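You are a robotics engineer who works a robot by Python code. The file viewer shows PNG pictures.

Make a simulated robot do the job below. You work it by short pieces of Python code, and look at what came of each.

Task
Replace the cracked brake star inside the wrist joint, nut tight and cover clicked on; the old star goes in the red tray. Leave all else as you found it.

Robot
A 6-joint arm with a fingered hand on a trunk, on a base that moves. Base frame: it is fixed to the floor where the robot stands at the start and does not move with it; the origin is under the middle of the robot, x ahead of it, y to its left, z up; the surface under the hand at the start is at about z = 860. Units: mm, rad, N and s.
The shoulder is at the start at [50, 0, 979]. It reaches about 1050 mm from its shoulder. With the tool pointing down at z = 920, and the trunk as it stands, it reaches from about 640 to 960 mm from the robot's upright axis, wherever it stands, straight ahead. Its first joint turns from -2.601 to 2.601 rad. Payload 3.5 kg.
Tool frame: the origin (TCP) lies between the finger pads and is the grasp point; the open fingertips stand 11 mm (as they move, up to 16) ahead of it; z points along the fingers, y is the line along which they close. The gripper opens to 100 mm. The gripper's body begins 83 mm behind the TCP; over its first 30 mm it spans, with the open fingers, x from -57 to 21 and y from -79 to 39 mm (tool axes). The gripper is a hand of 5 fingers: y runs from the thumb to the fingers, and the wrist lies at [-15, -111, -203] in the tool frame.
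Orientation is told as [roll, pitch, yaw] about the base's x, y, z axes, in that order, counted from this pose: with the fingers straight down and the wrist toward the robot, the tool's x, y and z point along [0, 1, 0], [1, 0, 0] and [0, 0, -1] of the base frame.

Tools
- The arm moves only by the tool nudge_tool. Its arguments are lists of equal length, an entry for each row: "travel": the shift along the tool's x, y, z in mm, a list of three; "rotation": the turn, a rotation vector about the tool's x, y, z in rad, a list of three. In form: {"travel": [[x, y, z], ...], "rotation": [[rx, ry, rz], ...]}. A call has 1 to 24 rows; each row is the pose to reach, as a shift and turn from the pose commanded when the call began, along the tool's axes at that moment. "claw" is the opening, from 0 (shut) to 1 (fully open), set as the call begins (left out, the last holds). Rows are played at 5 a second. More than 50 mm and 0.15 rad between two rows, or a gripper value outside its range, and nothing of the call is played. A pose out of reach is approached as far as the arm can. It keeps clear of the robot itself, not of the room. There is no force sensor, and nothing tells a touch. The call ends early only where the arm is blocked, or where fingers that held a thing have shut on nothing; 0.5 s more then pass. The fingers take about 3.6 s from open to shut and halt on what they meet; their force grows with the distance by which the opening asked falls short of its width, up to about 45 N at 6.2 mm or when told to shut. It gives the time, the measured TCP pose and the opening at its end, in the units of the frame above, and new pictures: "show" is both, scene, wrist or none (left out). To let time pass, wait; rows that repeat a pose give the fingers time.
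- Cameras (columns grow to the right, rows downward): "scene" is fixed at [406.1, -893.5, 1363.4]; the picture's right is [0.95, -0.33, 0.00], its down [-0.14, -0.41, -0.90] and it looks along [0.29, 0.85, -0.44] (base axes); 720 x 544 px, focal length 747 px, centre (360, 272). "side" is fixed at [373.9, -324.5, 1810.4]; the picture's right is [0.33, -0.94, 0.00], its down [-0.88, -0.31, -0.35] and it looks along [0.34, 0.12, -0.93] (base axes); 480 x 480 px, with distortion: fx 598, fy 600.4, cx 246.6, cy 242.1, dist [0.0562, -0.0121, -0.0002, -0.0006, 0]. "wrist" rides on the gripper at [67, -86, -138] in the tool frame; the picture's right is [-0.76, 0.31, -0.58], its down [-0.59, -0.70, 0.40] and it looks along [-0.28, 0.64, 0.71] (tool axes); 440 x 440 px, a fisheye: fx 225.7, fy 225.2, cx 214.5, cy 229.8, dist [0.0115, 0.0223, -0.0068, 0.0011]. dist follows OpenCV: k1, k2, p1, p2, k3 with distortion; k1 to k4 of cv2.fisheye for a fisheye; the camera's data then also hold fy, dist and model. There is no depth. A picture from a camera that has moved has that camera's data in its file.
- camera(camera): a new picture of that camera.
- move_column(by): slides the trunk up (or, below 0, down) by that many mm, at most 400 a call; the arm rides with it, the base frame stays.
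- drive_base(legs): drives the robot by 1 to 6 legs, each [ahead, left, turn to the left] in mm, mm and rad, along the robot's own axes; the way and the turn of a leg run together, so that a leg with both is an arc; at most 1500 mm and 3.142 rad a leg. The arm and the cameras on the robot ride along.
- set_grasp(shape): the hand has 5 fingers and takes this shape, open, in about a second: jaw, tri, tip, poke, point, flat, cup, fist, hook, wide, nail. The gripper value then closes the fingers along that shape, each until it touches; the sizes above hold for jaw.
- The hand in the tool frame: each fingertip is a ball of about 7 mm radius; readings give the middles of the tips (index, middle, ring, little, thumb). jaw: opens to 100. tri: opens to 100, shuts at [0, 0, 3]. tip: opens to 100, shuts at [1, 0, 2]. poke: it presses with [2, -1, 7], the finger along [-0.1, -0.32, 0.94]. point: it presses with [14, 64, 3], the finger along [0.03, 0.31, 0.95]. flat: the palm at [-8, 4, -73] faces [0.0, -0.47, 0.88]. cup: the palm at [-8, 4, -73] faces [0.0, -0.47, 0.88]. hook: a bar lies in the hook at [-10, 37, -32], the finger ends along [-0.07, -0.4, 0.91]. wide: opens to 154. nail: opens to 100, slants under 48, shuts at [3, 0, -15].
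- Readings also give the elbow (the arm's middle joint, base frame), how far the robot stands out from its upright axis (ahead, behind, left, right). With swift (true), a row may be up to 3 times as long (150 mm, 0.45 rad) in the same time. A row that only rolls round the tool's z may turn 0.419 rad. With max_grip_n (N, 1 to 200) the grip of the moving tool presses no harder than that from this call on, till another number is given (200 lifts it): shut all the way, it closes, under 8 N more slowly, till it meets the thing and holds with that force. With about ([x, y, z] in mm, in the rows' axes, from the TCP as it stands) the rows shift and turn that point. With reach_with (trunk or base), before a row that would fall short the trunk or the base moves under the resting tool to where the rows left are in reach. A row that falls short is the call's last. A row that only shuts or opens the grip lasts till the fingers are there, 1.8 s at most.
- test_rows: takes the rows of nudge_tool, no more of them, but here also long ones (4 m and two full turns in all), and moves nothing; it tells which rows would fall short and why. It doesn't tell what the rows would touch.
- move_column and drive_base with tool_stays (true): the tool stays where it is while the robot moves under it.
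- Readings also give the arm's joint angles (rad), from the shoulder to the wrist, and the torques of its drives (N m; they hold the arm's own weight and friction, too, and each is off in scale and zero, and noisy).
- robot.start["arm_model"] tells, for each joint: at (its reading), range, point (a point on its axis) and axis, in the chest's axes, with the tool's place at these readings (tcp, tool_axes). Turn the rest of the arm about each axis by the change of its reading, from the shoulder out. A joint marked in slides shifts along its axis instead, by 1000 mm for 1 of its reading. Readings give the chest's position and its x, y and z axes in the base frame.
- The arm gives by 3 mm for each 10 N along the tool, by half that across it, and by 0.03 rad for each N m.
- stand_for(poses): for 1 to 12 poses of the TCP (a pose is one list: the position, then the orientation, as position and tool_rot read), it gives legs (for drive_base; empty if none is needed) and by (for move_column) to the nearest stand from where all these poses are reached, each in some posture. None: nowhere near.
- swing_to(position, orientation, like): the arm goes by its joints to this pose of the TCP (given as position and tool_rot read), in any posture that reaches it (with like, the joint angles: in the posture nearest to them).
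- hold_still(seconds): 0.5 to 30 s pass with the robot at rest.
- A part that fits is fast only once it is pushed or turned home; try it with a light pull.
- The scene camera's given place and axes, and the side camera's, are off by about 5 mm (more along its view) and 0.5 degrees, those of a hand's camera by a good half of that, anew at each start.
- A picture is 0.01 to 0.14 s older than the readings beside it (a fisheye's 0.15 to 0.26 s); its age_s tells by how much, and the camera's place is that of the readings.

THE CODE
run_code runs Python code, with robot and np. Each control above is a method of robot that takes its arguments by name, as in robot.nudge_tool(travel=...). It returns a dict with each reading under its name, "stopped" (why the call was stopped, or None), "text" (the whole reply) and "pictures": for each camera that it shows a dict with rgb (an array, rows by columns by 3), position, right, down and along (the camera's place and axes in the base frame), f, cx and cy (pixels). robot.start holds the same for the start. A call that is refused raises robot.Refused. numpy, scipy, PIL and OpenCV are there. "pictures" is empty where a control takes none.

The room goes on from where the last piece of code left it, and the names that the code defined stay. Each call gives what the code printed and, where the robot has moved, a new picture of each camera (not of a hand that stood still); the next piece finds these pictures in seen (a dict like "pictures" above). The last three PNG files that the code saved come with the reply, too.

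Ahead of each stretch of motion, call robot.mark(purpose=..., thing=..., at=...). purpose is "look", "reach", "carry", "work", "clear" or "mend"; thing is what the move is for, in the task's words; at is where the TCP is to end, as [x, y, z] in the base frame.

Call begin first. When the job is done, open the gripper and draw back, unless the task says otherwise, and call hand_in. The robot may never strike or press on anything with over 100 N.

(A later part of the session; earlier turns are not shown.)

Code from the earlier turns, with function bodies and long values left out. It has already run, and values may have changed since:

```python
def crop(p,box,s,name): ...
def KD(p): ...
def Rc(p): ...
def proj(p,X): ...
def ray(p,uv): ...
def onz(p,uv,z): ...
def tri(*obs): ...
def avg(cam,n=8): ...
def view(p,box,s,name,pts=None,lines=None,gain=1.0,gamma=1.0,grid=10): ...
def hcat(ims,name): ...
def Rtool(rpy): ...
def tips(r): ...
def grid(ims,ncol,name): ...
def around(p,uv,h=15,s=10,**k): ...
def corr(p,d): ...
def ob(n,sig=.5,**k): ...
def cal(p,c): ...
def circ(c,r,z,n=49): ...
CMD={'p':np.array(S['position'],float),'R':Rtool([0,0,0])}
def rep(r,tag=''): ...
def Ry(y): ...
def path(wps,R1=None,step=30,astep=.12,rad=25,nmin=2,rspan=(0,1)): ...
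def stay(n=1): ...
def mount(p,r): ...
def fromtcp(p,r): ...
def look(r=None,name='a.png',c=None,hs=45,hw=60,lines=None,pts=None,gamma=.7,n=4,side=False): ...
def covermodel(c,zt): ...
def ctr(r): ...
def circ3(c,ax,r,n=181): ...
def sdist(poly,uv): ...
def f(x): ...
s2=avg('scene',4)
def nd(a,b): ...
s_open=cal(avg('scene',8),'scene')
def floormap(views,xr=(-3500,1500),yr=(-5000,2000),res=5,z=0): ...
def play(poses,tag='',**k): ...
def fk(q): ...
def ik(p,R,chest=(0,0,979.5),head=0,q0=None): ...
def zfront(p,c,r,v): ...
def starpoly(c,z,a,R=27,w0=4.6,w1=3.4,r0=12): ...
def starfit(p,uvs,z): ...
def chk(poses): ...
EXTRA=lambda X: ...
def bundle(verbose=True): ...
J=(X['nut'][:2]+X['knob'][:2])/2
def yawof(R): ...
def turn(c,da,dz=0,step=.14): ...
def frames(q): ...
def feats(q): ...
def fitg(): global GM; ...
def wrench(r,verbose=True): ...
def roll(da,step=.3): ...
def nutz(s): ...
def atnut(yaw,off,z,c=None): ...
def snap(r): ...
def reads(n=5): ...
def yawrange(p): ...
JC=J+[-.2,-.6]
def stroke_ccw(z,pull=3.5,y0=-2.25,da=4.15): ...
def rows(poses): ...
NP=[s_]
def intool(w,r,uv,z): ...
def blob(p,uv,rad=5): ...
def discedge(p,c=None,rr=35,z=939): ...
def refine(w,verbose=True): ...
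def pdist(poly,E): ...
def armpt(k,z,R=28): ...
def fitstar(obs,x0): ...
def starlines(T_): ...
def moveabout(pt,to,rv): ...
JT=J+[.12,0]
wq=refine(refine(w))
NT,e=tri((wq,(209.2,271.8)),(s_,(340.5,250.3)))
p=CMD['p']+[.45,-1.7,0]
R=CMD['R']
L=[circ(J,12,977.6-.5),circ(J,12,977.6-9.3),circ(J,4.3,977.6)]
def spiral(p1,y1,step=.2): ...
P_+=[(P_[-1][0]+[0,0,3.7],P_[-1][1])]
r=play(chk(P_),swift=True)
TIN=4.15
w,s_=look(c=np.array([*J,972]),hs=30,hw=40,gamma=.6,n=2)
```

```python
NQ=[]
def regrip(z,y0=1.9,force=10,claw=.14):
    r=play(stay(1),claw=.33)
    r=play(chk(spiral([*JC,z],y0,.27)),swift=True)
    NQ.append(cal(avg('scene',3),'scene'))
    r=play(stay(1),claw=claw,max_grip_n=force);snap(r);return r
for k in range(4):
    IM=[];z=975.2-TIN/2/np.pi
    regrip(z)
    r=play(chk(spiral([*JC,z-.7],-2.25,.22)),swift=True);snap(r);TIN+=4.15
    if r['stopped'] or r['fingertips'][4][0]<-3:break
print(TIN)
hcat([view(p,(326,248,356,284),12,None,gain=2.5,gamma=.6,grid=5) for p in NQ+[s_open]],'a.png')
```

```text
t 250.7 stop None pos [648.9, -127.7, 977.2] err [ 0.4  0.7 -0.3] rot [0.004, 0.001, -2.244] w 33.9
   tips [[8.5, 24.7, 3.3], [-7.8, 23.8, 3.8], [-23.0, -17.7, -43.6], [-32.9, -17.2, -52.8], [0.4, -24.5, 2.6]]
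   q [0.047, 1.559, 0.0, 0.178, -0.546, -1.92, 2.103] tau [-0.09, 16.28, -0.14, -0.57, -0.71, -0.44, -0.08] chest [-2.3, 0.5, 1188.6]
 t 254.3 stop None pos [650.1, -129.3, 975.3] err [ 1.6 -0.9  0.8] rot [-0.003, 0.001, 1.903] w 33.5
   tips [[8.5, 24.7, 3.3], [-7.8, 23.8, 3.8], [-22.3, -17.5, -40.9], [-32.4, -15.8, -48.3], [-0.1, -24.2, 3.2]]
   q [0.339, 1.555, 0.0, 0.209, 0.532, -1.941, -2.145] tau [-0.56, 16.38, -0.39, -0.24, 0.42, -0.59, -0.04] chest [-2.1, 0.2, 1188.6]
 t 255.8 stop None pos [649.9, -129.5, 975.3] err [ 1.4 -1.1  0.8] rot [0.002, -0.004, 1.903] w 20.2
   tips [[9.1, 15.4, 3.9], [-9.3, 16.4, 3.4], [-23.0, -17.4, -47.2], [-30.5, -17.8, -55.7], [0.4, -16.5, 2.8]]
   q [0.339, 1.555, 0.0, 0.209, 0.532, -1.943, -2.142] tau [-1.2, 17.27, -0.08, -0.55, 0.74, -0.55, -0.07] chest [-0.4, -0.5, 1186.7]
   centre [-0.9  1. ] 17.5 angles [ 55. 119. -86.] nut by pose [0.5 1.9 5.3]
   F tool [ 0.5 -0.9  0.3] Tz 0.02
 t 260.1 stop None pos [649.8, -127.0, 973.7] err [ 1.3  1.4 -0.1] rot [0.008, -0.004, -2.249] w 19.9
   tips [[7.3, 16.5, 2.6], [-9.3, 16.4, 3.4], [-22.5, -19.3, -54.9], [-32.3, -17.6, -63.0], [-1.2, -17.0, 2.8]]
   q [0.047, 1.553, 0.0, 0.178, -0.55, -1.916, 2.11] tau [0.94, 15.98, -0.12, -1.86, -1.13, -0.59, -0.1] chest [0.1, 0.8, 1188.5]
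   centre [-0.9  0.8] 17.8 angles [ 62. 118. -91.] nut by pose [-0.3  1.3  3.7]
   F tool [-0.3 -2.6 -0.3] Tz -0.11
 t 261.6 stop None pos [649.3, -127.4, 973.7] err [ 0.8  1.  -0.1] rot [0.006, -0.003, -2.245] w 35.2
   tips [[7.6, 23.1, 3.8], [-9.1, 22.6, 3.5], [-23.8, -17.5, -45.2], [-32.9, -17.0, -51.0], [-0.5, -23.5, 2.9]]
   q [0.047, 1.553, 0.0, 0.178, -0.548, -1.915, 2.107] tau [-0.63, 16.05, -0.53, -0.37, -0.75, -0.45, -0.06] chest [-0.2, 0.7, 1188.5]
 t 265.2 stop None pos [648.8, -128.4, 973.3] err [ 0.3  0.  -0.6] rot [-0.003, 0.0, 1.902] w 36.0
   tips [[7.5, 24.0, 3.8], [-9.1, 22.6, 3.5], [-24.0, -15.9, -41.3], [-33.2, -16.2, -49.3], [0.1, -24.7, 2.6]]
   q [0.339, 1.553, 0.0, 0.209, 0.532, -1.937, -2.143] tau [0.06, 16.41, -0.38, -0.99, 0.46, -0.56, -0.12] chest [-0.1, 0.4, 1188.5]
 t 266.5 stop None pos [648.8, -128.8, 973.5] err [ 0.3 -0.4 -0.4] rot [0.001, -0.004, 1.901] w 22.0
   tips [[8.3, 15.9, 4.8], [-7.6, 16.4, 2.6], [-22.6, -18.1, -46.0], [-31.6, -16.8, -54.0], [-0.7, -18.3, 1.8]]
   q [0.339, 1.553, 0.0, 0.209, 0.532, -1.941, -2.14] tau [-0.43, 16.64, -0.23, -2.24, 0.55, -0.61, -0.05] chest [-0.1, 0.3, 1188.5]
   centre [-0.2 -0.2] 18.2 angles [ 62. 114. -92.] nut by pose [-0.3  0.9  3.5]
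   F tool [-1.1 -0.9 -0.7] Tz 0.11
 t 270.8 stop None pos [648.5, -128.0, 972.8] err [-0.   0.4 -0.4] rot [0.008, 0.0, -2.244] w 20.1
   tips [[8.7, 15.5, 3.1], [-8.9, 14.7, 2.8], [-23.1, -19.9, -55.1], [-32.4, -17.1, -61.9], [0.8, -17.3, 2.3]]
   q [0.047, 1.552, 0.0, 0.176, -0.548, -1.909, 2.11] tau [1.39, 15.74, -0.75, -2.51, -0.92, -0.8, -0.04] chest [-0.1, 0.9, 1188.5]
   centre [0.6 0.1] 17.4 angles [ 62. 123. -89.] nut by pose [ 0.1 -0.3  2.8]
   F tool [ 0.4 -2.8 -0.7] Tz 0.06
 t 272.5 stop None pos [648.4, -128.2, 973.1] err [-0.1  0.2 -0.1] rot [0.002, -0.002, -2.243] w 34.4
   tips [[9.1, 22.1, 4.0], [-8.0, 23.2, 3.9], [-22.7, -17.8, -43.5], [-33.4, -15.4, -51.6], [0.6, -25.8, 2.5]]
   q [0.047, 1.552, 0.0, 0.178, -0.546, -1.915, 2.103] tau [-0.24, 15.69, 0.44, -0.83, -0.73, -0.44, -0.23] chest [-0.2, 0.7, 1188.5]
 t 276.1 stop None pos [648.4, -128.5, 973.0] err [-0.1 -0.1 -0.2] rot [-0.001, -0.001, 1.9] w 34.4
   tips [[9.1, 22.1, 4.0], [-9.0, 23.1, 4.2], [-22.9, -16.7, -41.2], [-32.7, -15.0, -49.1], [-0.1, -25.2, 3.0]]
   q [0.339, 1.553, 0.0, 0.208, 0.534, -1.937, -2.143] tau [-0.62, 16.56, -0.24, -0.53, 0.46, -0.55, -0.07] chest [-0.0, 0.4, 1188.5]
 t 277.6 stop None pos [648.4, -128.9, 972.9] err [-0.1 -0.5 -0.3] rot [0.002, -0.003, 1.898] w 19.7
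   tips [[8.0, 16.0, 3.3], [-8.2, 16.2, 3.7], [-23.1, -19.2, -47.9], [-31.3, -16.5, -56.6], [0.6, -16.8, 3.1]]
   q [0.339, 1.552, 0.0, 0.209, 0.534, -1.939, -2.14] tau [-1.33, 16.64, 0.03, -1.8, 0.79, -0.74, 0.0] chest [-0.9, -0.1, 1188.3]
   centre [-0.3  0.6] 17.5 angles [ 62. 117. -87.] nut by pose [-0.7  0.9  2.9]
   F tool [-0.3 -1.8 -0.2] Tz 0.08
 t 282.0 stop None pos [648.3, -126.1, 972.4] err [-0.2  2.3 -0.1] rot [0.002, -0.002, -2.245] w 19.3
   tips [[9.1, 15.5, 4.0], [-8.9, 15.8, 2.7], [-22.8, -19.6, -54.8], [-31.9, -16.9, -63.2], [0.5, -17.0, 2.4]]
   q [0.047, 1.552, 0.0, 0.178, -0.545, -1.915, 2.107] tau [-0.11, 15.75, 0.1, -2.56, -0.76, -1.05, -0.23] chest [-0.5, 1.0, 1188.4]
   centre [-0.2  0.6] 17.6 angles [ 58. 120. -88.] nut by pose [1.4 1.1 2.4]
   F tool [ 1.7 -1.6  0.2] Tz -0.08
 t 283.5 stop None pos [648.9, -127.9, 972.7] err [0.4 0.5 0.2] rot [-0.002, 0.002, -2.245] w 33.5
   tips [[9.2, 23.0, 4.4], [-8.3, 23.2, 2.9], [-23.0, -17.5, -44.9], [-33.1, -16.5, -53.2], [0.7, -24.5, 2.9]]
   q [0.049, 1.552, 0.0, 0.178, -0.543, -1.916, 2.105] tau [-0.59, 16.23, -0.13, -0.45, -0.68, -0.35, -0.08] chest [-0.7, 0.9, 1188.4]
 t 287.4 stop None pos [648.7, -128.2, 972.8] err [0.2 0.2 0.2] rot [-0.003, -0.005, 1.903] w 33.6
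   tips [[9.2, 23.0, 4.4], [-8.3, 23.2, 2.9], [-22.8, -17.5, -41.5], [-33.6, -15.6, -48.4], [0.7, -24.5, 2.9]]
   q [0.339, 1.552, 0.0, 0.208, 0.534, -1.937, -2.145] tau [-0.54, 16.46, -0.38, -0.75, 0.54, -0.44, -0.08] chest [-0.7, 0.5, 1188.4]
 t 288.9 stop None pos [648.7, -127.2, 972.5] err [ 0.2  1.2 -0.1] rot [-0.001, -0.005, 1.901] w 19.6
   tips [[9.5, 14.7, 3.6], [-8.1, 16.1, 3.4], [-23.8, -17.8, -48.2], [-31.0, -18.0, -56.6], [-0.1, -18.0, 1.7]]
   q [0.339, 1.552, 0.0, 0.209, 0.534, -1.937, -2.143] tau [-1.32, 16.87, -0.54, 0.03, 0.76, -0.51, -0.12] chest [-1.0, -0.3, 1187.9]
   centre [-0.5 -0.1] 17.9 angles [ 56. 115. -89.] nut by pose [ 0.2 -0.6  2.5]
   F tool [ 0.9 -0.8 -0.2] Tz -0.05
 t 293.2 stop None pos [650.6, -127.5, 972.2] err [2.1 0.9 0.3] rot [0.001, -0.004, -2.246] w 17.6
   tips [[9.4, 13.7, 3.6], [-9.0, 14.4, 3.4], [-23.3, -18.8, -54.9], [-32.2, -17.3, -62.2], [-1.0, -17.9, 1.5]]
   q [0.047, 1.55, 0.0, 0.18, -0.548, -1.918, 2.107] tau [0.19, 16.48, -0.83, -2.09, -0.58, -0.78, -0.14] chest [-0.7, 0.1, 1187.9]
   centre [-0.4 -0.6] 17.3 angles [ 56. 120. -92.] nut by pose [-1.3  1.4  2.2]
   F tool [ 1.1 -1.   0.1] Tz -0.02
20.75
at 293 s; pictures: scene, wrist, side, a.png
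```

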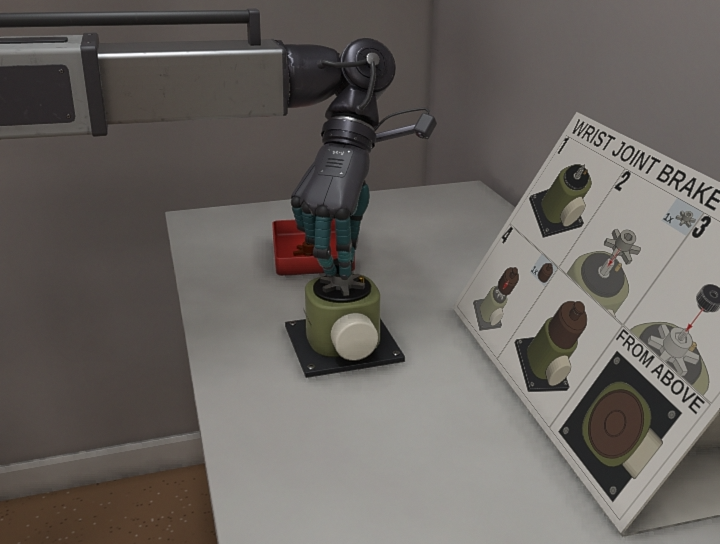

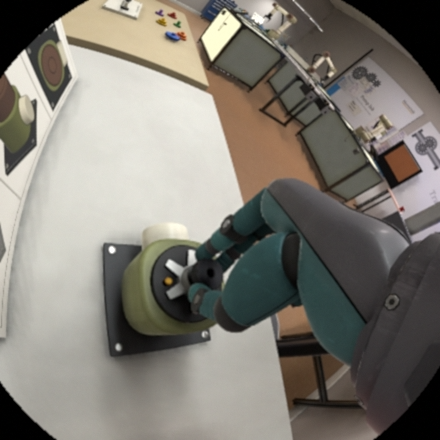

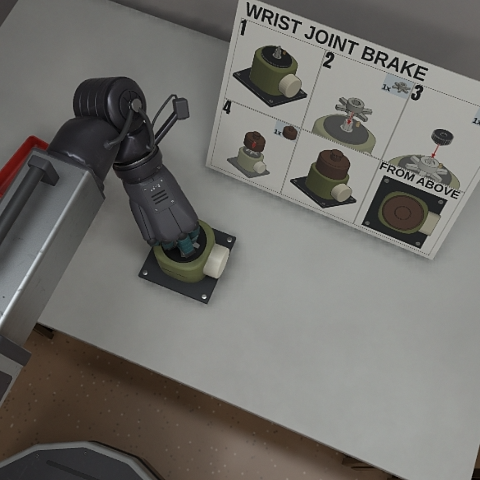

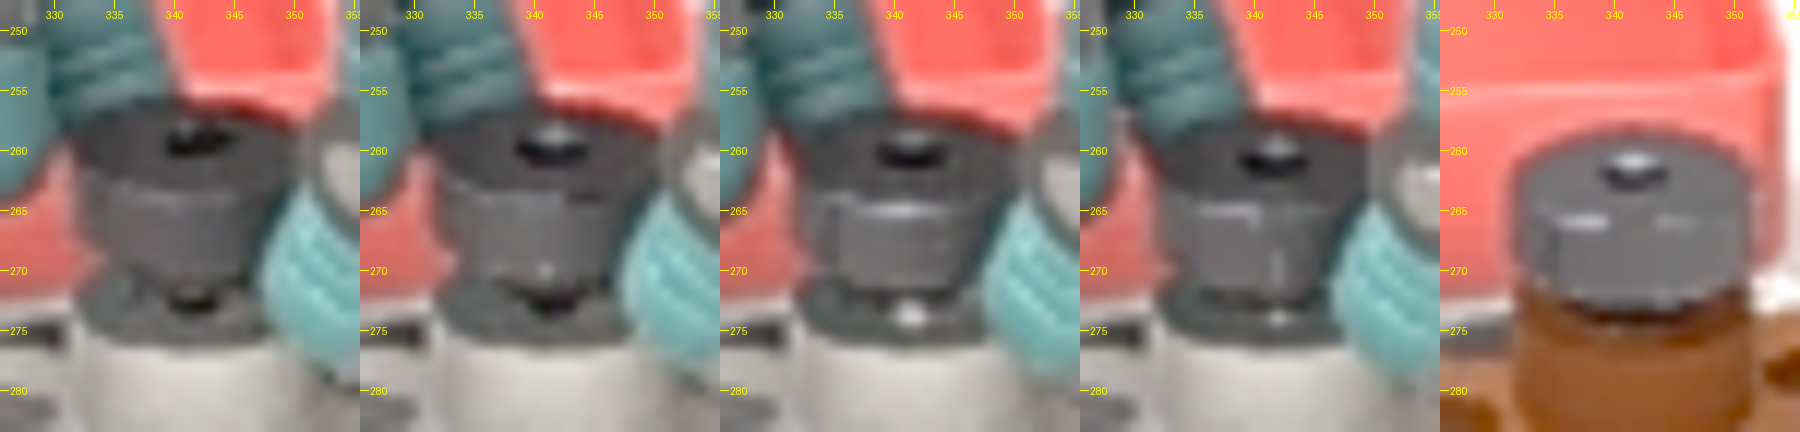

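```python
IM=[];z=971.8
regrip(z)
r=play(chk(spiral([*JC,z-.6],-2.25,.22)),swift=True);snap(r);TIN+=4.15
hcat(IM,'b.png')
hcat([view(p,(326,248,356,284),12,None,gain=2.5,gamma=.6,grid=5) for p in NQ[-2:]+[s_open]],'a.png')
```

```text
t 294.9 stop None pos [649.5, -128.4, 972.0] err [1.  0.  0.1] rot [-0.001, -0.004, -2.241] w 32.6
   tips [[7.8, 24.1, 4.0], [-8.6, 22.6, 3.5], [-24.6, -16.8, -43.6], [-33.0, -15.8, -50.2], [-0.7, -23.4, 2.2]]
   q [0.049, 1.55, 0.0, 0.178, -0.548, -1.916, 2.101] tau [-0.72, 16.2, -0.09, -0.58, -0.74, -0.47, -0.12] chest [-0.9, 0.2, 1187.9]
 t 298.6 stop None pos [649.3, -128.2, 972.0] err [0.8 0.2 0.2] rot [-0.003, 0.003, 1.9] w 32.6
   tips [[7.8, 24.1, 4.0], [-8.6, 22.6, 3.5], [-24.2, -17.0, -40.5], [-34.2, -15.8, -49.2], [-0.7, -23.4, 2.2]]
   q [0.339, 1.552, 0.0, 0.208, 0.529, -1.936, -2.143] tau [-0.57, 17.1, -0.32, -0.49, 0.43, -0.61, -0.11] chest [-0.8, -0.1, 1187.9]
 t 300.1 stop None pos [649.4, -128.4, 972.2] err [0.9 0.  0.4] rot [0.002, 0.0, 1.898] w 19.9
   tips [[7.9, 15.3, 3.9], [-9.1, 15.8, 3.2], [-23.6, -17.2, -47.1], [-32.0, -17.7, -57.2], [-0.1, -17.9, 1.9]]
   q [0.339, 1.552, 0.0, 0.209, 0.531, -1.937, -2.142] tau [-0.89, 17.02, -0.24, -0.72, 0.61, -0.66, 0.02] chest [-0.8, -0.3, 1187.9]
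   centre [-1.1 -0.1] 17.8 angles [ 60. 117. -87.] nut by pose [0.4 0.8 2.2]
   F tool [-0.1 -0.6  0.2] Tz 0.07
 t 304.3 stop None pos [648.0, -127.5, 972.3] err [-0.5  0.9  1.1] rot [0.008, 0.0, -2.25] w 19.4
   tips [[8.1, 14.9, 3.2], [-7.7, 15.5, 2.2], [-23.5, -19.6, -54.3], [-32.6, -16.3, -63.2], [0.3, -16.6, 3.0]]
   q [0.047, 1.55, 0.0, 0.178, -0.545, -1.913, 2.114] tau [0.23, 16.39, -0.13, -1.56, -0.69, -0.64, -0.09] chest [-0.8, -0.0, 1187.9]
   centre [-0.4  0.3] 16.9 angles [ 60. 116. -88.] nut by pose [ 0.8 -0.2  2.3]
   F tool [ 0.5 -1.   0. ] Tz 0.01
at 304 s; pictures: scene, wrist, side, b.png, a.png
```

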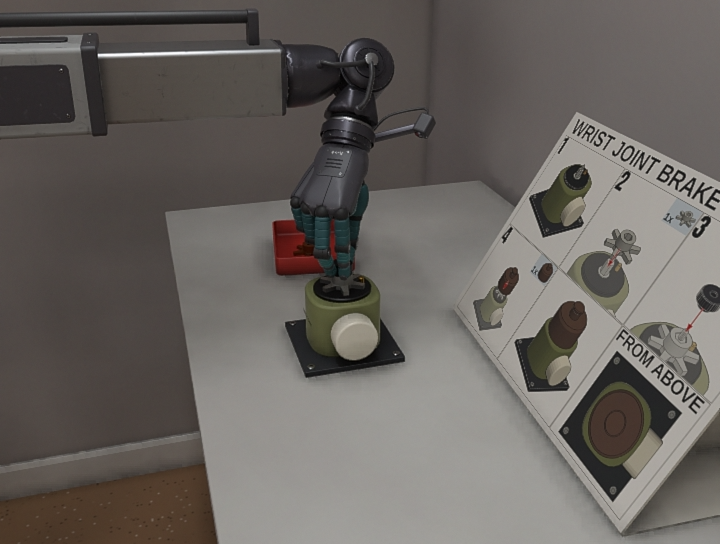

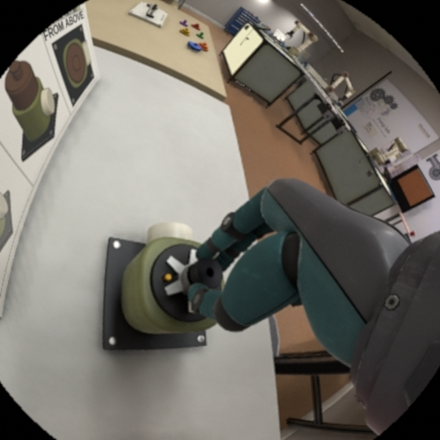

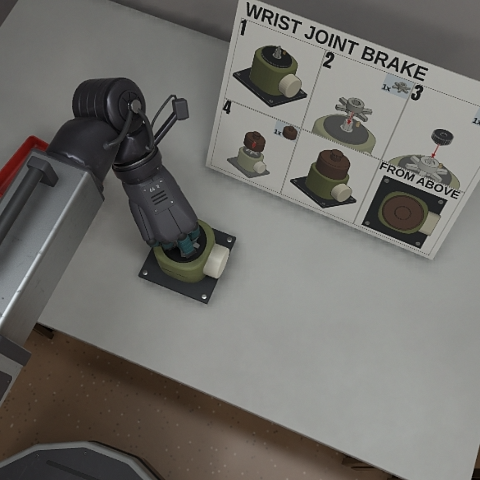

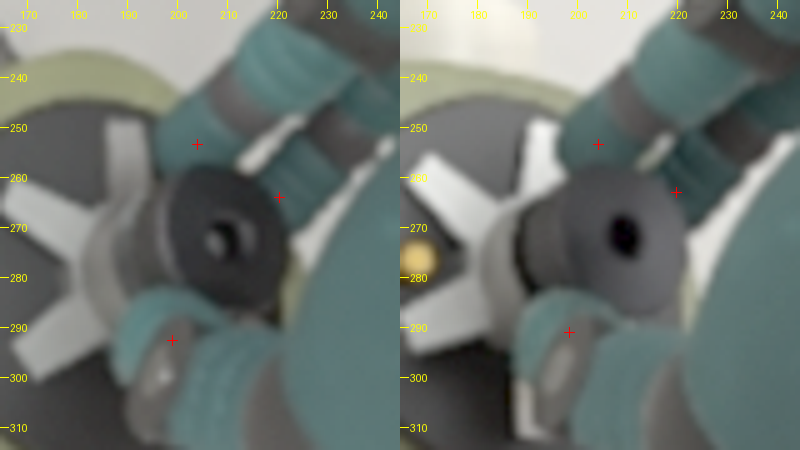

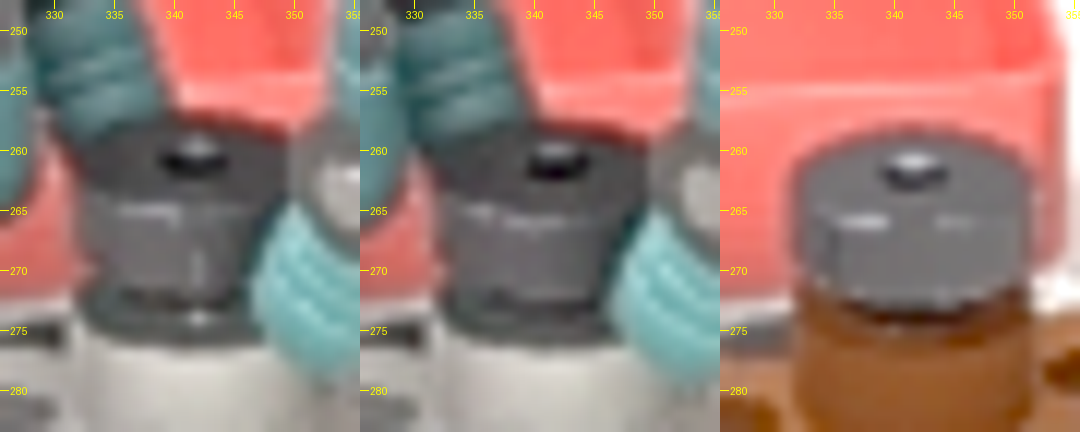

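```python
robot.mark(purpose='work',thing='nut (tighten)',at=[*J,970.5])
IM=[];regrip(970.4,y0=.6,force=20,claw=0)
for k in range(7):
    r=play(roll(-.3,.15));snap(r);TIN+=.3
    if r['stopped'] or r['fingertips'][4][0]<-3.2:break
hcat(IM[-4:],'b.png')
s_=cal(avg('scene',4),'scene')
hcat([view(p,(326,248,356,284),12,None,gain=2.5,gamma=.6,grid=5) for p in NQ[-1:]+[s_,s_open]],'a.png')
```

```text
t 305.8 stop None pos [648.0, -127.4, 972.4] err [-0.5  1.   1.2] rot [0.003, 0.0, -2.248] w 33.6
   tips [[9.5, 22.4, 3.3], [-8.1, 23.7, 3.4], [-23.8, -17.0, -43.6], [-32.9, -16.9, -50.9], [-0.1, -24.3, 2.9]]
   q [0.047, 1.55, 0.0, 0.178, -0.545, -1.913, 2.108] tau [-0.73, 16.31, -0.03, -0.91, -0.77, -0.38, -0.08] chest [-0.9, 0.2, 1187.9]
 t 308.5 stop None pos [649.4, -127.0, 970.3] err [ 0.9  1.4 -0.1] rot [-0.003, 0.002, 0.601] w 32.3
   tips [[9.5, 22.4, 3.3], [-8.4, 24.1, 4.4], [-22.4, -17.3, -40.7], [-33.9, -16.1, -48.1], [-0.1, -24.3, 2.9]]
   q [0.375, 1.543, 0.0, 0.075, 0.56, -1.204, -1.089] tau [-0.19, 13.59, -0.48, -0.52, 0.63, 0.24, -0.07] chest [-1.1, -0.1, 1187.9]
 t 310.0 stop None pos [649.7, -126.8, 969.9] err [ 1.2  1.6 -0.5] rot [0.0, 0.001, 0.6] w 17.1
   tips [[9.0, 15.0, 4.4], [-9.2, 14.5, 4.1], [-23.6, -18.3, -46.5], [-32.7, -17.8, -56.2], [0.0, -17.0, 1.8]]
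   q [0.375, 1.543, 0.0, 0.075, 0.564, -1.204, -1.087] tau [-0.42, 14.49, -0.4, -1.41, 0.52, 0.22, -0.16] chest [-1.0, -0.1, 1187.9]
   centre [0.3 0.2] 17.2 angles [ 60. 124. -91.] nut by pose [-0.3 -1.4 -0.1]
   F tool [-0.2  0.7  0.5] Tz -0.04
 t 310.9 stop None pos [649.4, -127.6, 970.3] err [ 0.9  0.8 -0.1] rot [0.0, 0.003, 0.304] w 14.8
   tips [[8.2, 13.6, 4.1], [-9.1, 13.7, 4.6], [-23.0, -20.3, -54.0], [-32.2, -16.8, -62.0], [-1.3, -16.6, 3.3]]
   q [0.339, 1.543, 0.0, 0.049, 0.429, -1.045, -0.764] tau [-0.08, 14.13, -0.02, -1.96, 0.14, 0.4, -0.13] chest [-0.9, -0.0, 1187.8]
   centre [-0.5 -0.2] 16.4 angles [ 58. 122. -93.] nut by pose [-0.  -0.7  0.3]
   F tool [0.3 1.7 0.9] Tz 0.04
 t 311.9 stop None pos [649.4, -127.6, 970.5] err [0.9 0.8 0.1] rot [0.002, 0.001, 0.008] w 12.9
   tips [[8.2, 13.6, 4.1], [-7.8, 14.8, 3.7], [-22.3, -20.0, -55.0], [-31.8, -16.9, -63.1], [-1.8, -16.8, 3.0]]
   q [0.288, 1.541, 0.0, 0.03, 0.225, -0.929, -0.374] tau [-0.24, 15.58, -0.4, 0.17, 0.38, 1.04, -0.06] chest [-1.1, -0.1, 1187.9]
   centre [-0.9 -0.3] 16.6 angles [ 57. 115. -93.] nut by pose [-0.2 -0.7  0.5]
   F tool [ 0.3 -0.6  3.3] Tz -0.05
 t 312.8 stop None pos [649.2, -126.4, 969.6] err [ 0.7  2.  -0.8] rot [0.002, -0.004, -0.297] w 11.8
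   tips [[9.5, 12.8, 3.5], [-7.2, 14.5, 5.6], [-22.3, -20.0, -55.0], [-31.8, -16.9, -63.1], [-1.8, -16.8, 2.4]]
   q [0.22, 1.539, 0.0, 0.021, -0.059, -0.892, 0.099] tau [2.01, 13.63, 0.06, -0.24, -0.96, 0.91, -0.07] chest [0.9, 0.1, 1187.8]
   centre [-0.3 -0.4] 16.4 angles [ 54. 115. -95.] nut by pose [-1.5 -0.  -0.4]
   F tool [ 4.  -0.9  0.7] Tz 0.18
 t 313.6 stop None pos [651.3, -125.3, 968.1] err [ 2.8  3.1 -2.3] rot [-0.002, -0.004, -0.597] w 10.8
   tips [[8.5, 10.4, 3.4], [-9.0, 16.1, 4.8], [-22.3, -20.0, -55.0], [-31.8, -16.9, -63.1], [8.4, -12.9, 1.2]]
   q [0.15, 1.539, 0.0, 0.026, -0.323, -0.963, 0.553] tau [4.8, 12.93, -0.59, -5.68, -1.89, -0.42, -0.25] chest [0.2, 2.6, 1187.9]
   centre [-5.  -1.2] 17.8 angles [ 41. 103. -41.] nut by pose [-3.5 -0.7 -1.9]
   F tool [9.  0.9 1.4] Tz 0.09
 t 314.5 stop None pos [656.1, -126.4, 970.6] err [7.6 2.  0.2] rot [0.002, -0.007, -0.893] w 10.6
   tips [[8.3, 7.4, 2.2], [-7.3, 14.0, 5.4], [-22.3, -20.0, -55.0], [-31.8, -16.9, -63.1], [11.4, 2.3, -4.6]]
   q [0.094, 1.543, 0.0, 0.044, -0.504, -1.105, 0.929] tau [3.62, 10.16, -0.23, -17.81, -1.44, -3.48, -0.61] chest [2.2, 0.4, 1188.5]
   centre [-6.1 -4.8] 18.9 angles [40. 94. 22.] nut by pose [-6.6 -3.5  0.6]
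   F tool [15.5  9.   0.5] Tz 0.12
 t 315.4 stop None pos [655.0, -128.2, 970.5] err [6.5 0.2 0.1] rot [0.009, -0.009, -1.192] w 8.9
   tips [[8.6, 8.8, 2.6], [-7.3, 14.0, 5.4], [-22.3, -20.0, -55.0], [-31.8, -16.9, -63.1], [11.7, 2.0, -3.5]]
   q [0.052, 1.545, 0.0, 0.068, -0.611, -1.283, 1.241] tau [1.18, 9.18, -0.05, -18.93, -0.09, -4.21, -0.62] chest [1.6, -0.2, 1187.4]
   centre [-3.3 -0.7] 15.3 angles [ 39. 105.  10.] nut by pose [-5.7 -2.7  0.4]
   F tool [16.6  9.2 -1.8] Tz 0.23
 t 316.3 stop None pos [652.6, -132.8, 971.8] err [ 4.1 -4.4  1.4] rot [0.005, -0.01, -1.5] w 1.6
   tips [[7.6, 8.0, 2.4], [-5.7, 11.8, 6.7], [-22.3, -20.0, -55.0], [-31.8, -16.9, -63.1], [13.0, 2.6, -2.9]]
   q [0.035, 1.546, 0.0, 0.099, -0.653, -1.484, 1.506] tau [-5.19, 9.42, -0.1, -14.45, 1.6, -3.09, -0.74] chest [-0.2, -0.7, 1188.2]
   centre [-4.6 -9.6] 21.5 angles [55. 93. 35.] nut by pose [-3.5 -5.3  1.7]
   F tool [13.  11.6 -3.3] Tz -0.05
at 316 s; pictures: scene, wrist, side, b.png, a.png
```

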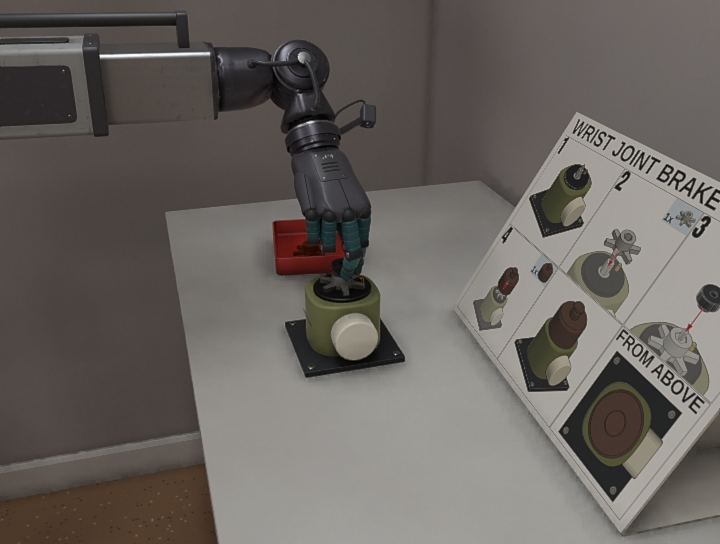

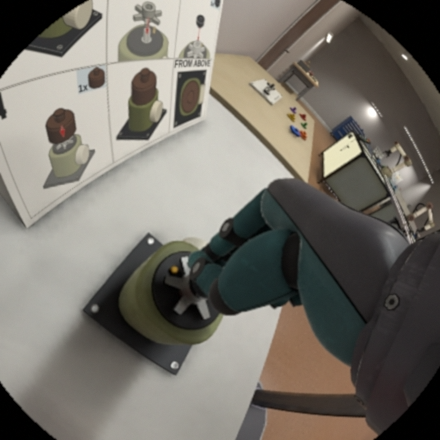

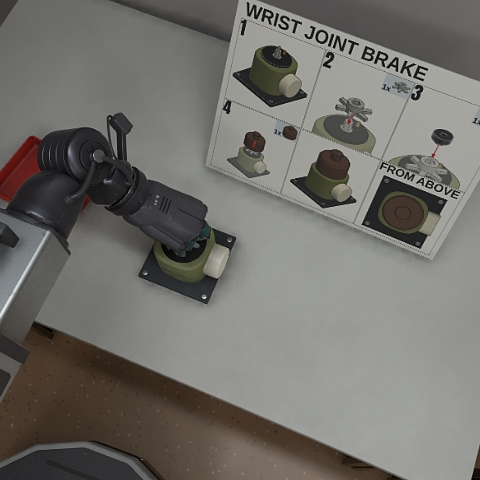

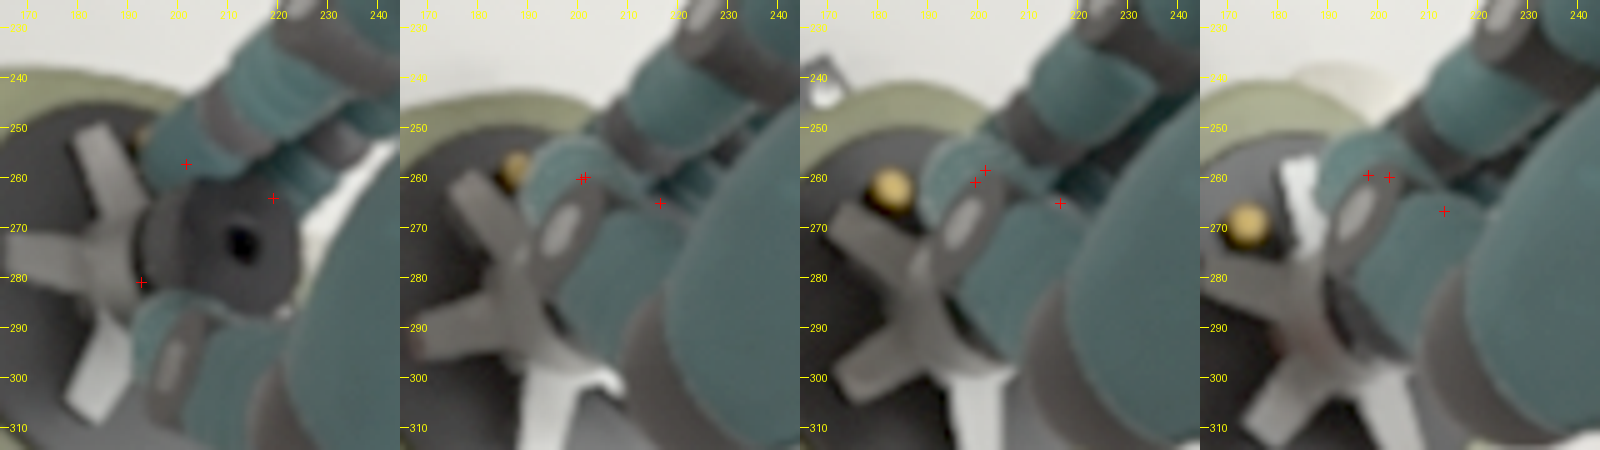

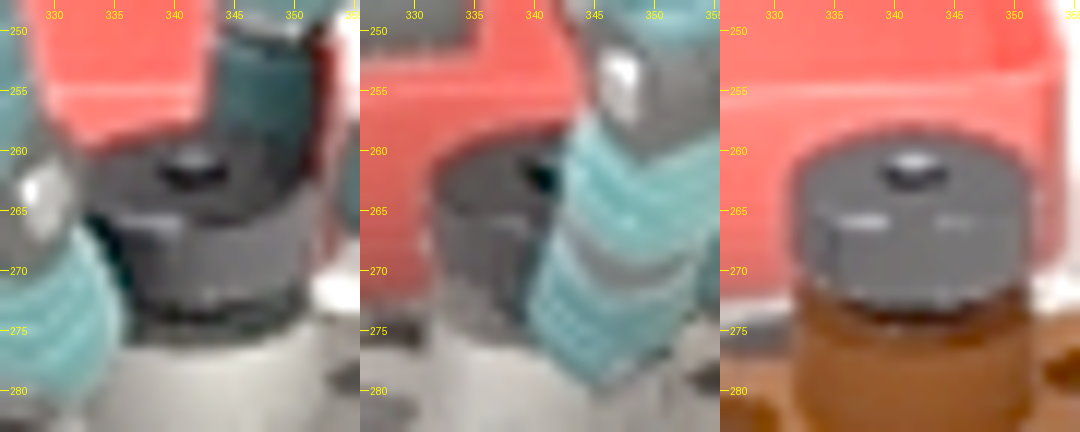

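```python
robot.mark(purpose='mend',thing='nut (free the thumb to grip anew)',at=[*J,991])
p=CMD['p'].copy();u=np.array([.7,-.7,0])
r=play([(p+3*u+[0,0,4],CMD['R']),(p+4*u+[0,0,12],Ry(-1.45)),(p+3*u+[0,0,18],Ry(-1.33)),(p+2*u+[0,0,21],Ry(-1.19))]+[(p+[0,0,21],Ry(y)) for y in (-1.05,-.91,-.77,-.63,-.5,-.4)],claw=.36)
w,s_=look(c=np.array([*J,970]),hs=30,hw=40,gamma=.6,n=10);s_t1=s_;w_t1=w
def lum(p,box=(331,256,353,276)):
    a=p['flt'][box[1]:box[3],box[0]:box[2]];return a@[.3,.59,.11]
def topedge(p):
    a=lum(p,(335,255,349,261));hi=a[1:3].mean(0);lo=np.median(a[5]);return 255.5+np.clip((a[1:5]-lo)/(hi-lo),0,1.05).sum(0)
for p_ in (s_open,s2,NQ[-1],s_t1):print(topedge(p_).round(2),topedge(p_)[:8].mean().round(3),topedge(p_).mean().round(3))
hcat([view(p,(326,248,356,284),14,None,gain=2.5,gamma=.6,grid=5) for p in NQ[-1:]+[s_,s_open]],'b.png')
```

```text
t 318.9 stop None pos [648.0, -128.2, 993.4] err [-0.5  0.2  2. ] rot [-0.005, -0.001, -0.396] w 34.4
   tips [[8.4, 25.3, 4.0], [-8.8, 25.1, 3.6], [-23.5, -17.2, -40.9], [-33.1, -15.9, -49.2], [-0.2, -26.6, 3.5]]
   q [0.197, 1.583, 0.0, 0.021, -0.15, -0.951, 0.241] tau [-0.41, 13.67, 0.19, 0.36, -0.15, 0.8, -0.1] chest [-1.1, -0.2, 1188.6]
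[259.01 258.69 258.32 258.14 257.92 257.86 257.71 257.72 257.87 257.87 257.89 258.27 258.52 258.75] 258.172 258.183
[259.08 258.75 258.34 258.15 257.9  257.86 257.73 257.71 257.87 257.87 257.91 258.28 258.54 258.8 ] 258.189 258.198
[258.81 258.61 258.39 258.17 258.   257.79 257.78 257.6  257.23 257.33 257.15 257.5  259.57 259.58] 258.143 258.107
[258.95 258.73 258.33 258.18 257.96 257.89 257.74 257.73 257.9  257.91 257.94 258.3  258.61 258.8 ] 258.189 258.212
at 319 s; pictures: scene, wrist, side, a.png, b.png
```

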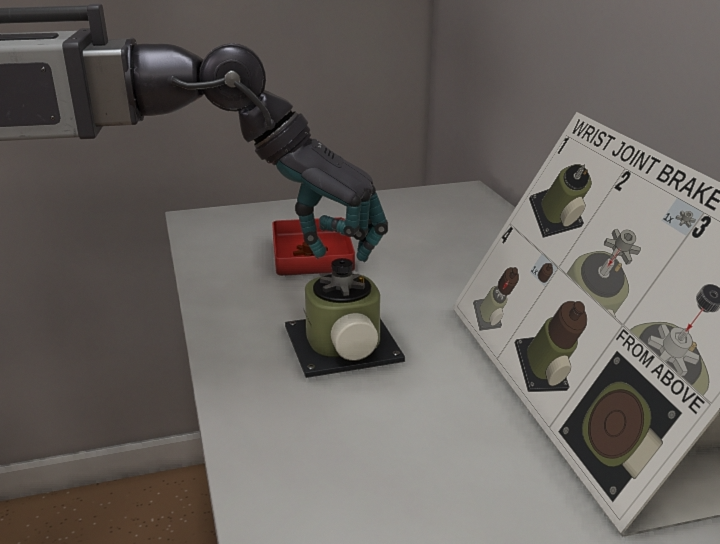

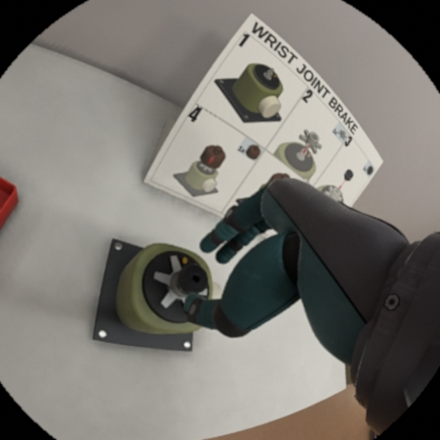

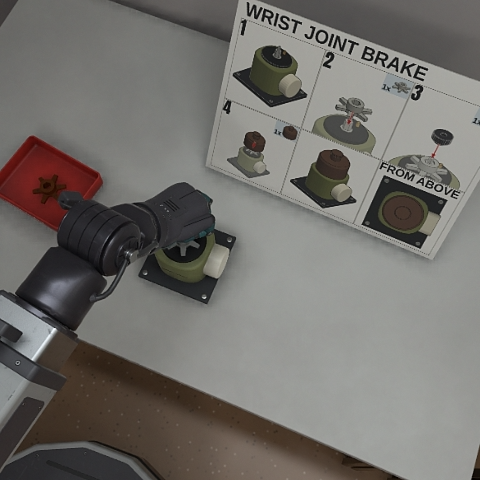

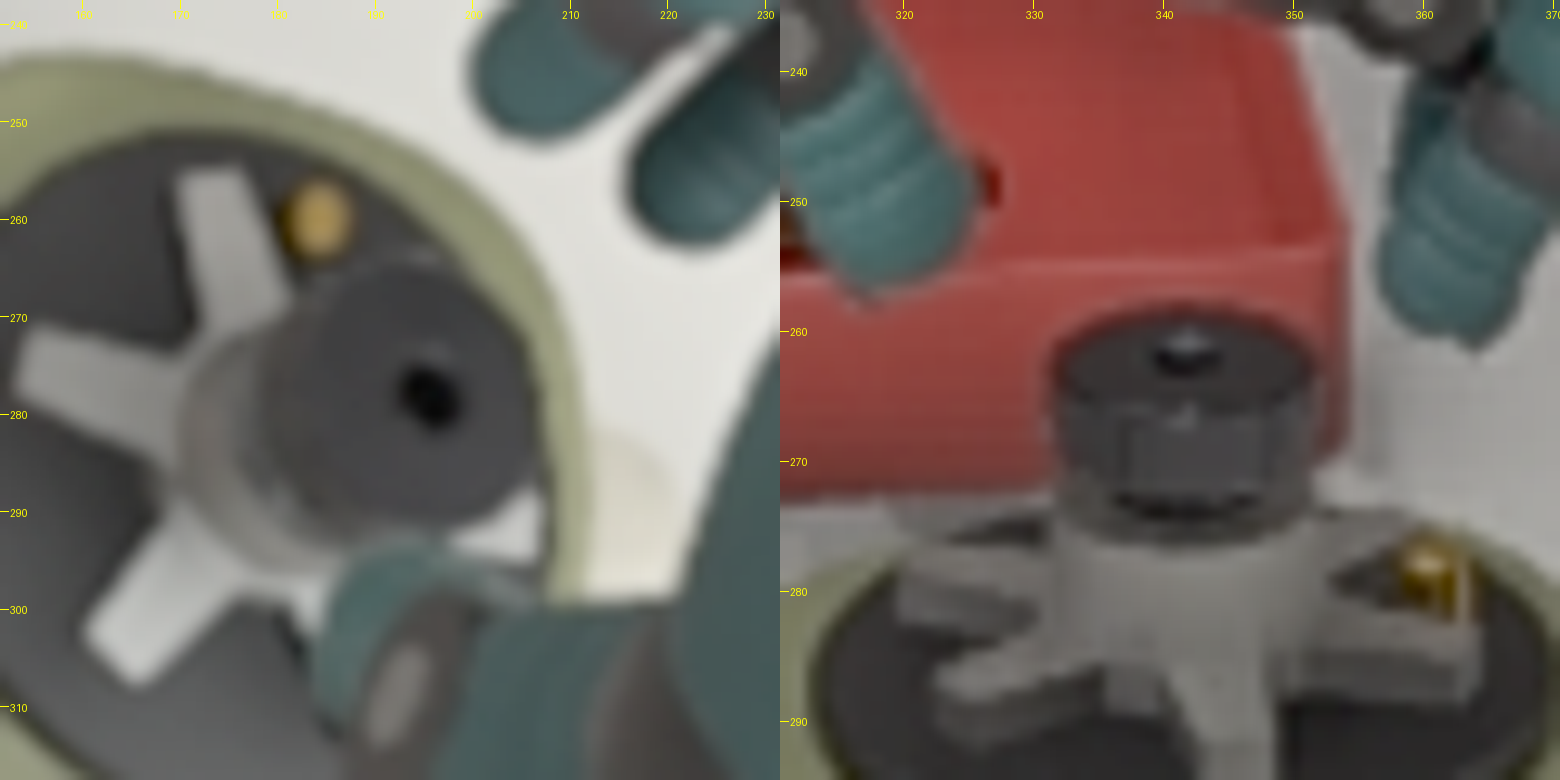

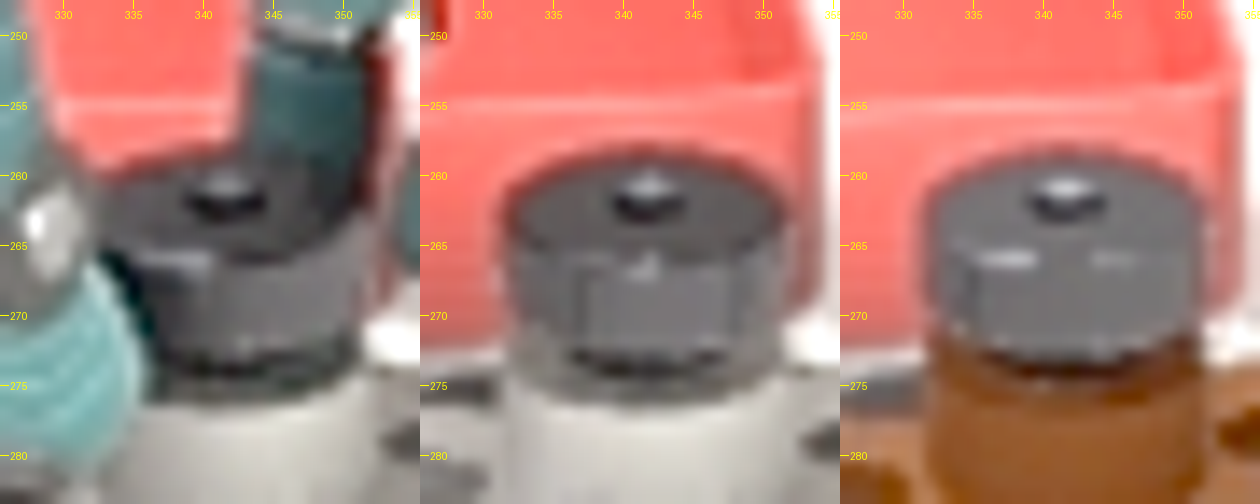

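```python
robot.mark(purpose='work',thing='nut (final tightening)',at=[*J,970.4])
IM=[];ptop=CMD['p'].copy();Rtop=CMD['R']
r=play(chk(path([[JC[0]-.2,JC[1]-.3,970.2]],Ry(.2),step=10)))
r=play(stay(2),claw=0,max_grip_n=20);snap(r)
r=play(roll(-.6,.15));snap(r)
for k in range(2):
    r=rep(robot.hold_still(seconds=.5));LAST=r;snap(r)
    if r['fingertips'][4][0]>0.5:break
robot.mark(purpose='clear',thing='nut',at=ptop.tolist())
r=play(stay(1),claw=.4)
r=play(path([ptop],Rtop,step=12))
hcat(IM,'c.png')
w,s_=look(c=np.array([*J,970]),hs=30,hw=40,gamma=.6,n=10);s_t2=s_
for p_ in (s_open,s_t1,s_t2):print(topedge(p_).round(2),topedge(p_).mean().round(3))
print(np.abs(lum(s_t1)-lum(s_t2)).round(0).astype(int)[8:19])
hcat([view(p,(326,248,356,284),14,None,gain=2.5,gamma=.6,grid=5) for p in [s_t1,s_t2,s_open]],'b.png')
```

```text
t 320.6 stop None pos [647.8, -127.7, 970.4] err [-0.5  1.   0.2] rot [-0.002, 0.004, 0.207] w 34.4
   tips [[8.4, 25.3, 4.0], [-8.8, 25.1, 3.6], [-23.5, -17.2, -40.9], [-33.1, -15.9, -49.2], [-0.2, -26.6, 3.5]]
   q [0.323, 1.545, 0.0, 0.04, 0.367, -1.002, -0.644] tau [-0.11, 13.95, -0.28, -1.49, 0.45, 0.45, -0.1] chest [-1.1, -0.4, 1188.6]
 t 322.3 stop None pos [648.5, -127.1, 970.1] err [ 0.2  1.6 -0.1] rot [-0.001, 0.004, 0.203] w 16.4
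   tips [[8.5, 15.0, 3.7], [-7.5, 15.1, 2.9], [-23.0, -19.0, -49.6], [-30.3, -18.6, -58.0], [-0.6, -17.9, 3.2]]
   q [0.323, 1.543, 0.0, 0.042, 0.365, -1.002, -0.641] tau [0.18, 13.65, -0.35, -1.49, 0.24, 0.3, -0.04] chest [-0.9, -0.3, 1188.6]
   centre [ 0.4 -0.5] 17.5 angles [ 62. 117. -93.] nut by pose [-0.8  0.1  0.1]
   F tool [0.2 1.4 0.4] Tz 0.04
 t 323.6 stop None pos [648.5, -127.1, 970.5] err [0.2 1.6 0.3] rot [0.003, 0.0, -0.396] w 12.3
   tips [[9.9, 11.8, 3.0], [-8.2, 16.3, 2.8], [-23.0, -20.2, -55.0], [-31.9, -17.0, -62.9], [-4.9, -15.9, 1.4]]
   q [0.199, 1.541, 0.0, 0.021, -0.145, -0.911, 0.251] tau [1.77, 13.12, -0.04, -2.45, -0.78, 0.36, -0.08] chest [-0.9, 0.1, 1188.6]
   centre [-2.5  0.6] 16.7 angles [ 42. 110. -98.] nut by pose [-0.6  0.5  0.5]
   F tool [3.4 1.1 0.7] Tz 0.14
 t 324.1 stop None pos [648.1, -127.2, 970.6] err [-0.2  1.5  0.4] rot [0.001, 0.0, -0.393] w 14.4
   tips [[9.7, 12.2, 3.8], [-8.2, 16.3, 2.8], [-23.0, -20.2, -55.0], [-31.9, -17.0, -62.9], [-5.0, -15.0, 2.4]]
   q [0.199, 1.541, 0.0, 0.021, -0.145, -0.909, 0.244] tau [0.73, 13.1, -0.51, -1.44, -0.33, 0.59, 0.09] chest [-1.0, -0.2, 1188.6]
   centre [-2.3  1.1] 16.3 angles [  43.  111. -100.] nut by pose [-0.3  0.8  0.6]
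   F tool [1.2 0.5 0.3] Tz 0.22
 t 324.6 stop None pos [652.0, -124.0, 969.9] err [ 3.7  4.7 -0.3] rot [0.003, -0.003, -0.397] w 13.8
   tips [[8.3, 9.2, 3.0], [-10.3, 12.5, 2.5], [-23.0, -20.2, -55.0], [-31.9, -17.0, -62.9], [15.4, 2.4, -6.3]]
   q [0.197, 1.541, 0.0, 0.023, -0.148, -0.909, 0.253] tau [4.0, 11.5, -0.02, -10.55, -1.69, -1.51, -0.41] chest [1.6, 1.7, 1188.3]
   centre [ -5.  -11.8] 24.9 angles [ 58. 102.  35.] nut by pose [-4.8 -1.5 -0.1]
   F tool [9.1 8.5 0.6] Tz 0.13
 t 326.1 stop None pos [648.5, -127.4, 970.5] err [0.2 1.3 0.3] rot [0.0, 0.001, -0.397] w 41.2
   tips [[8.9, 27.1, 4.4], [-9.2, 27.8, 4.4], [-23.3, -17.4, -41.3], [-33.3, -16.3, -48.7], [-0.3, -27.9, 2.4]]
   q [0.199, 1.541, 0.0, 0.021, -0.15, -0.913, 0.253] tau [-0.06, 13.15, 0.23, -0.84, -0.19, 0.64, -0.09] chest [-0.8, 0.6, 1188.0]
 t 327.0 stop None pos [648.9, -126.6, 992.3] err [0.4 1.8 0.9] rot [0.0, 0.001, -0.397] w 41.0
   tips [[8.9, 27.1, 4.4], [-9.2, 27.8, 4.4], [-24.0, -15.8, -41.4], [-33.3, -16.3, -48.7], [-0.3, -27.9, 2.4]]
   q [0.197, 1.583, 0.0, 0.021, -0.145, -0.955, 0.246] tau [-0.46, 13.19, -0.26, 0.38, -0.16, 0.7, -0.11] chest [-0.8, 0.6, 1188.0]
[259.01 258.69 258.32 258.14 257.92 257.86 257.71 257.72 257.87 257.87 257.89 258.27 258.52 258.75] 258.183
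[258.95 258.73 258.33 258.18 257.96 257.89 257.74 257.73 257.9  257.91 257.94 258.3  258.61 258.8 ] 258.212
[258.98 258.75 258.4  258.19 257.98 257.9  257.75 257.75 257.93 257.92 257.94 258.33 258.59 258.77] 258.227
[[ 4  3  0  1  1  1  1  0  0  0  0  0  0  0  0  1  0  0  0  0  2  3]
 [ 5  5  1  0  0  0  1  0  0  0  0  1  0  0  0  0  0  0  1  2  3  3]
 [ 5  4  0  0  1  0  0  1  0  0  0  0  0  0  0  0  1  1  1  2  2  3]
 [ 3  4  0  0  0  1  1  0  1  1  0  0  1  1  1  1  1  1  0  1  1  3]
 [ 1  0  0  0  0  1  1  0  1  0  0  1  1  2  1  1  2  1  0  0  0  2]
 [ 0  1  0  0  0  0  1  1  1  0  0  0  1  1  1  2  2  0  0  0  0  1]
 [ 0  0  0  0  0  0  1  1  1  1  0  1  1  1  1  2  2  0  1  0  1  1]
 [ 0  1  0  0  0  1  1  0  2  0  0  1  1  1  2  2  1  1  1  0  0  1]
 [ 1  0  1  0  0  6  1  1  3  2  1  2  2  2  2  2  2  0  0  0  1  0]
 [ 1  1  0  0  0  9 11  8  7  5  2  1  1  2  2  0  0  0  0  0  0  0]
 [ 0  0  0  0  1  1 10  9 13 12  8  5  0  2  2  1  0  0  0  1  1  0]]
at 327 s; pictures: scene, wrist, side, c.png, a.png, b.png
```

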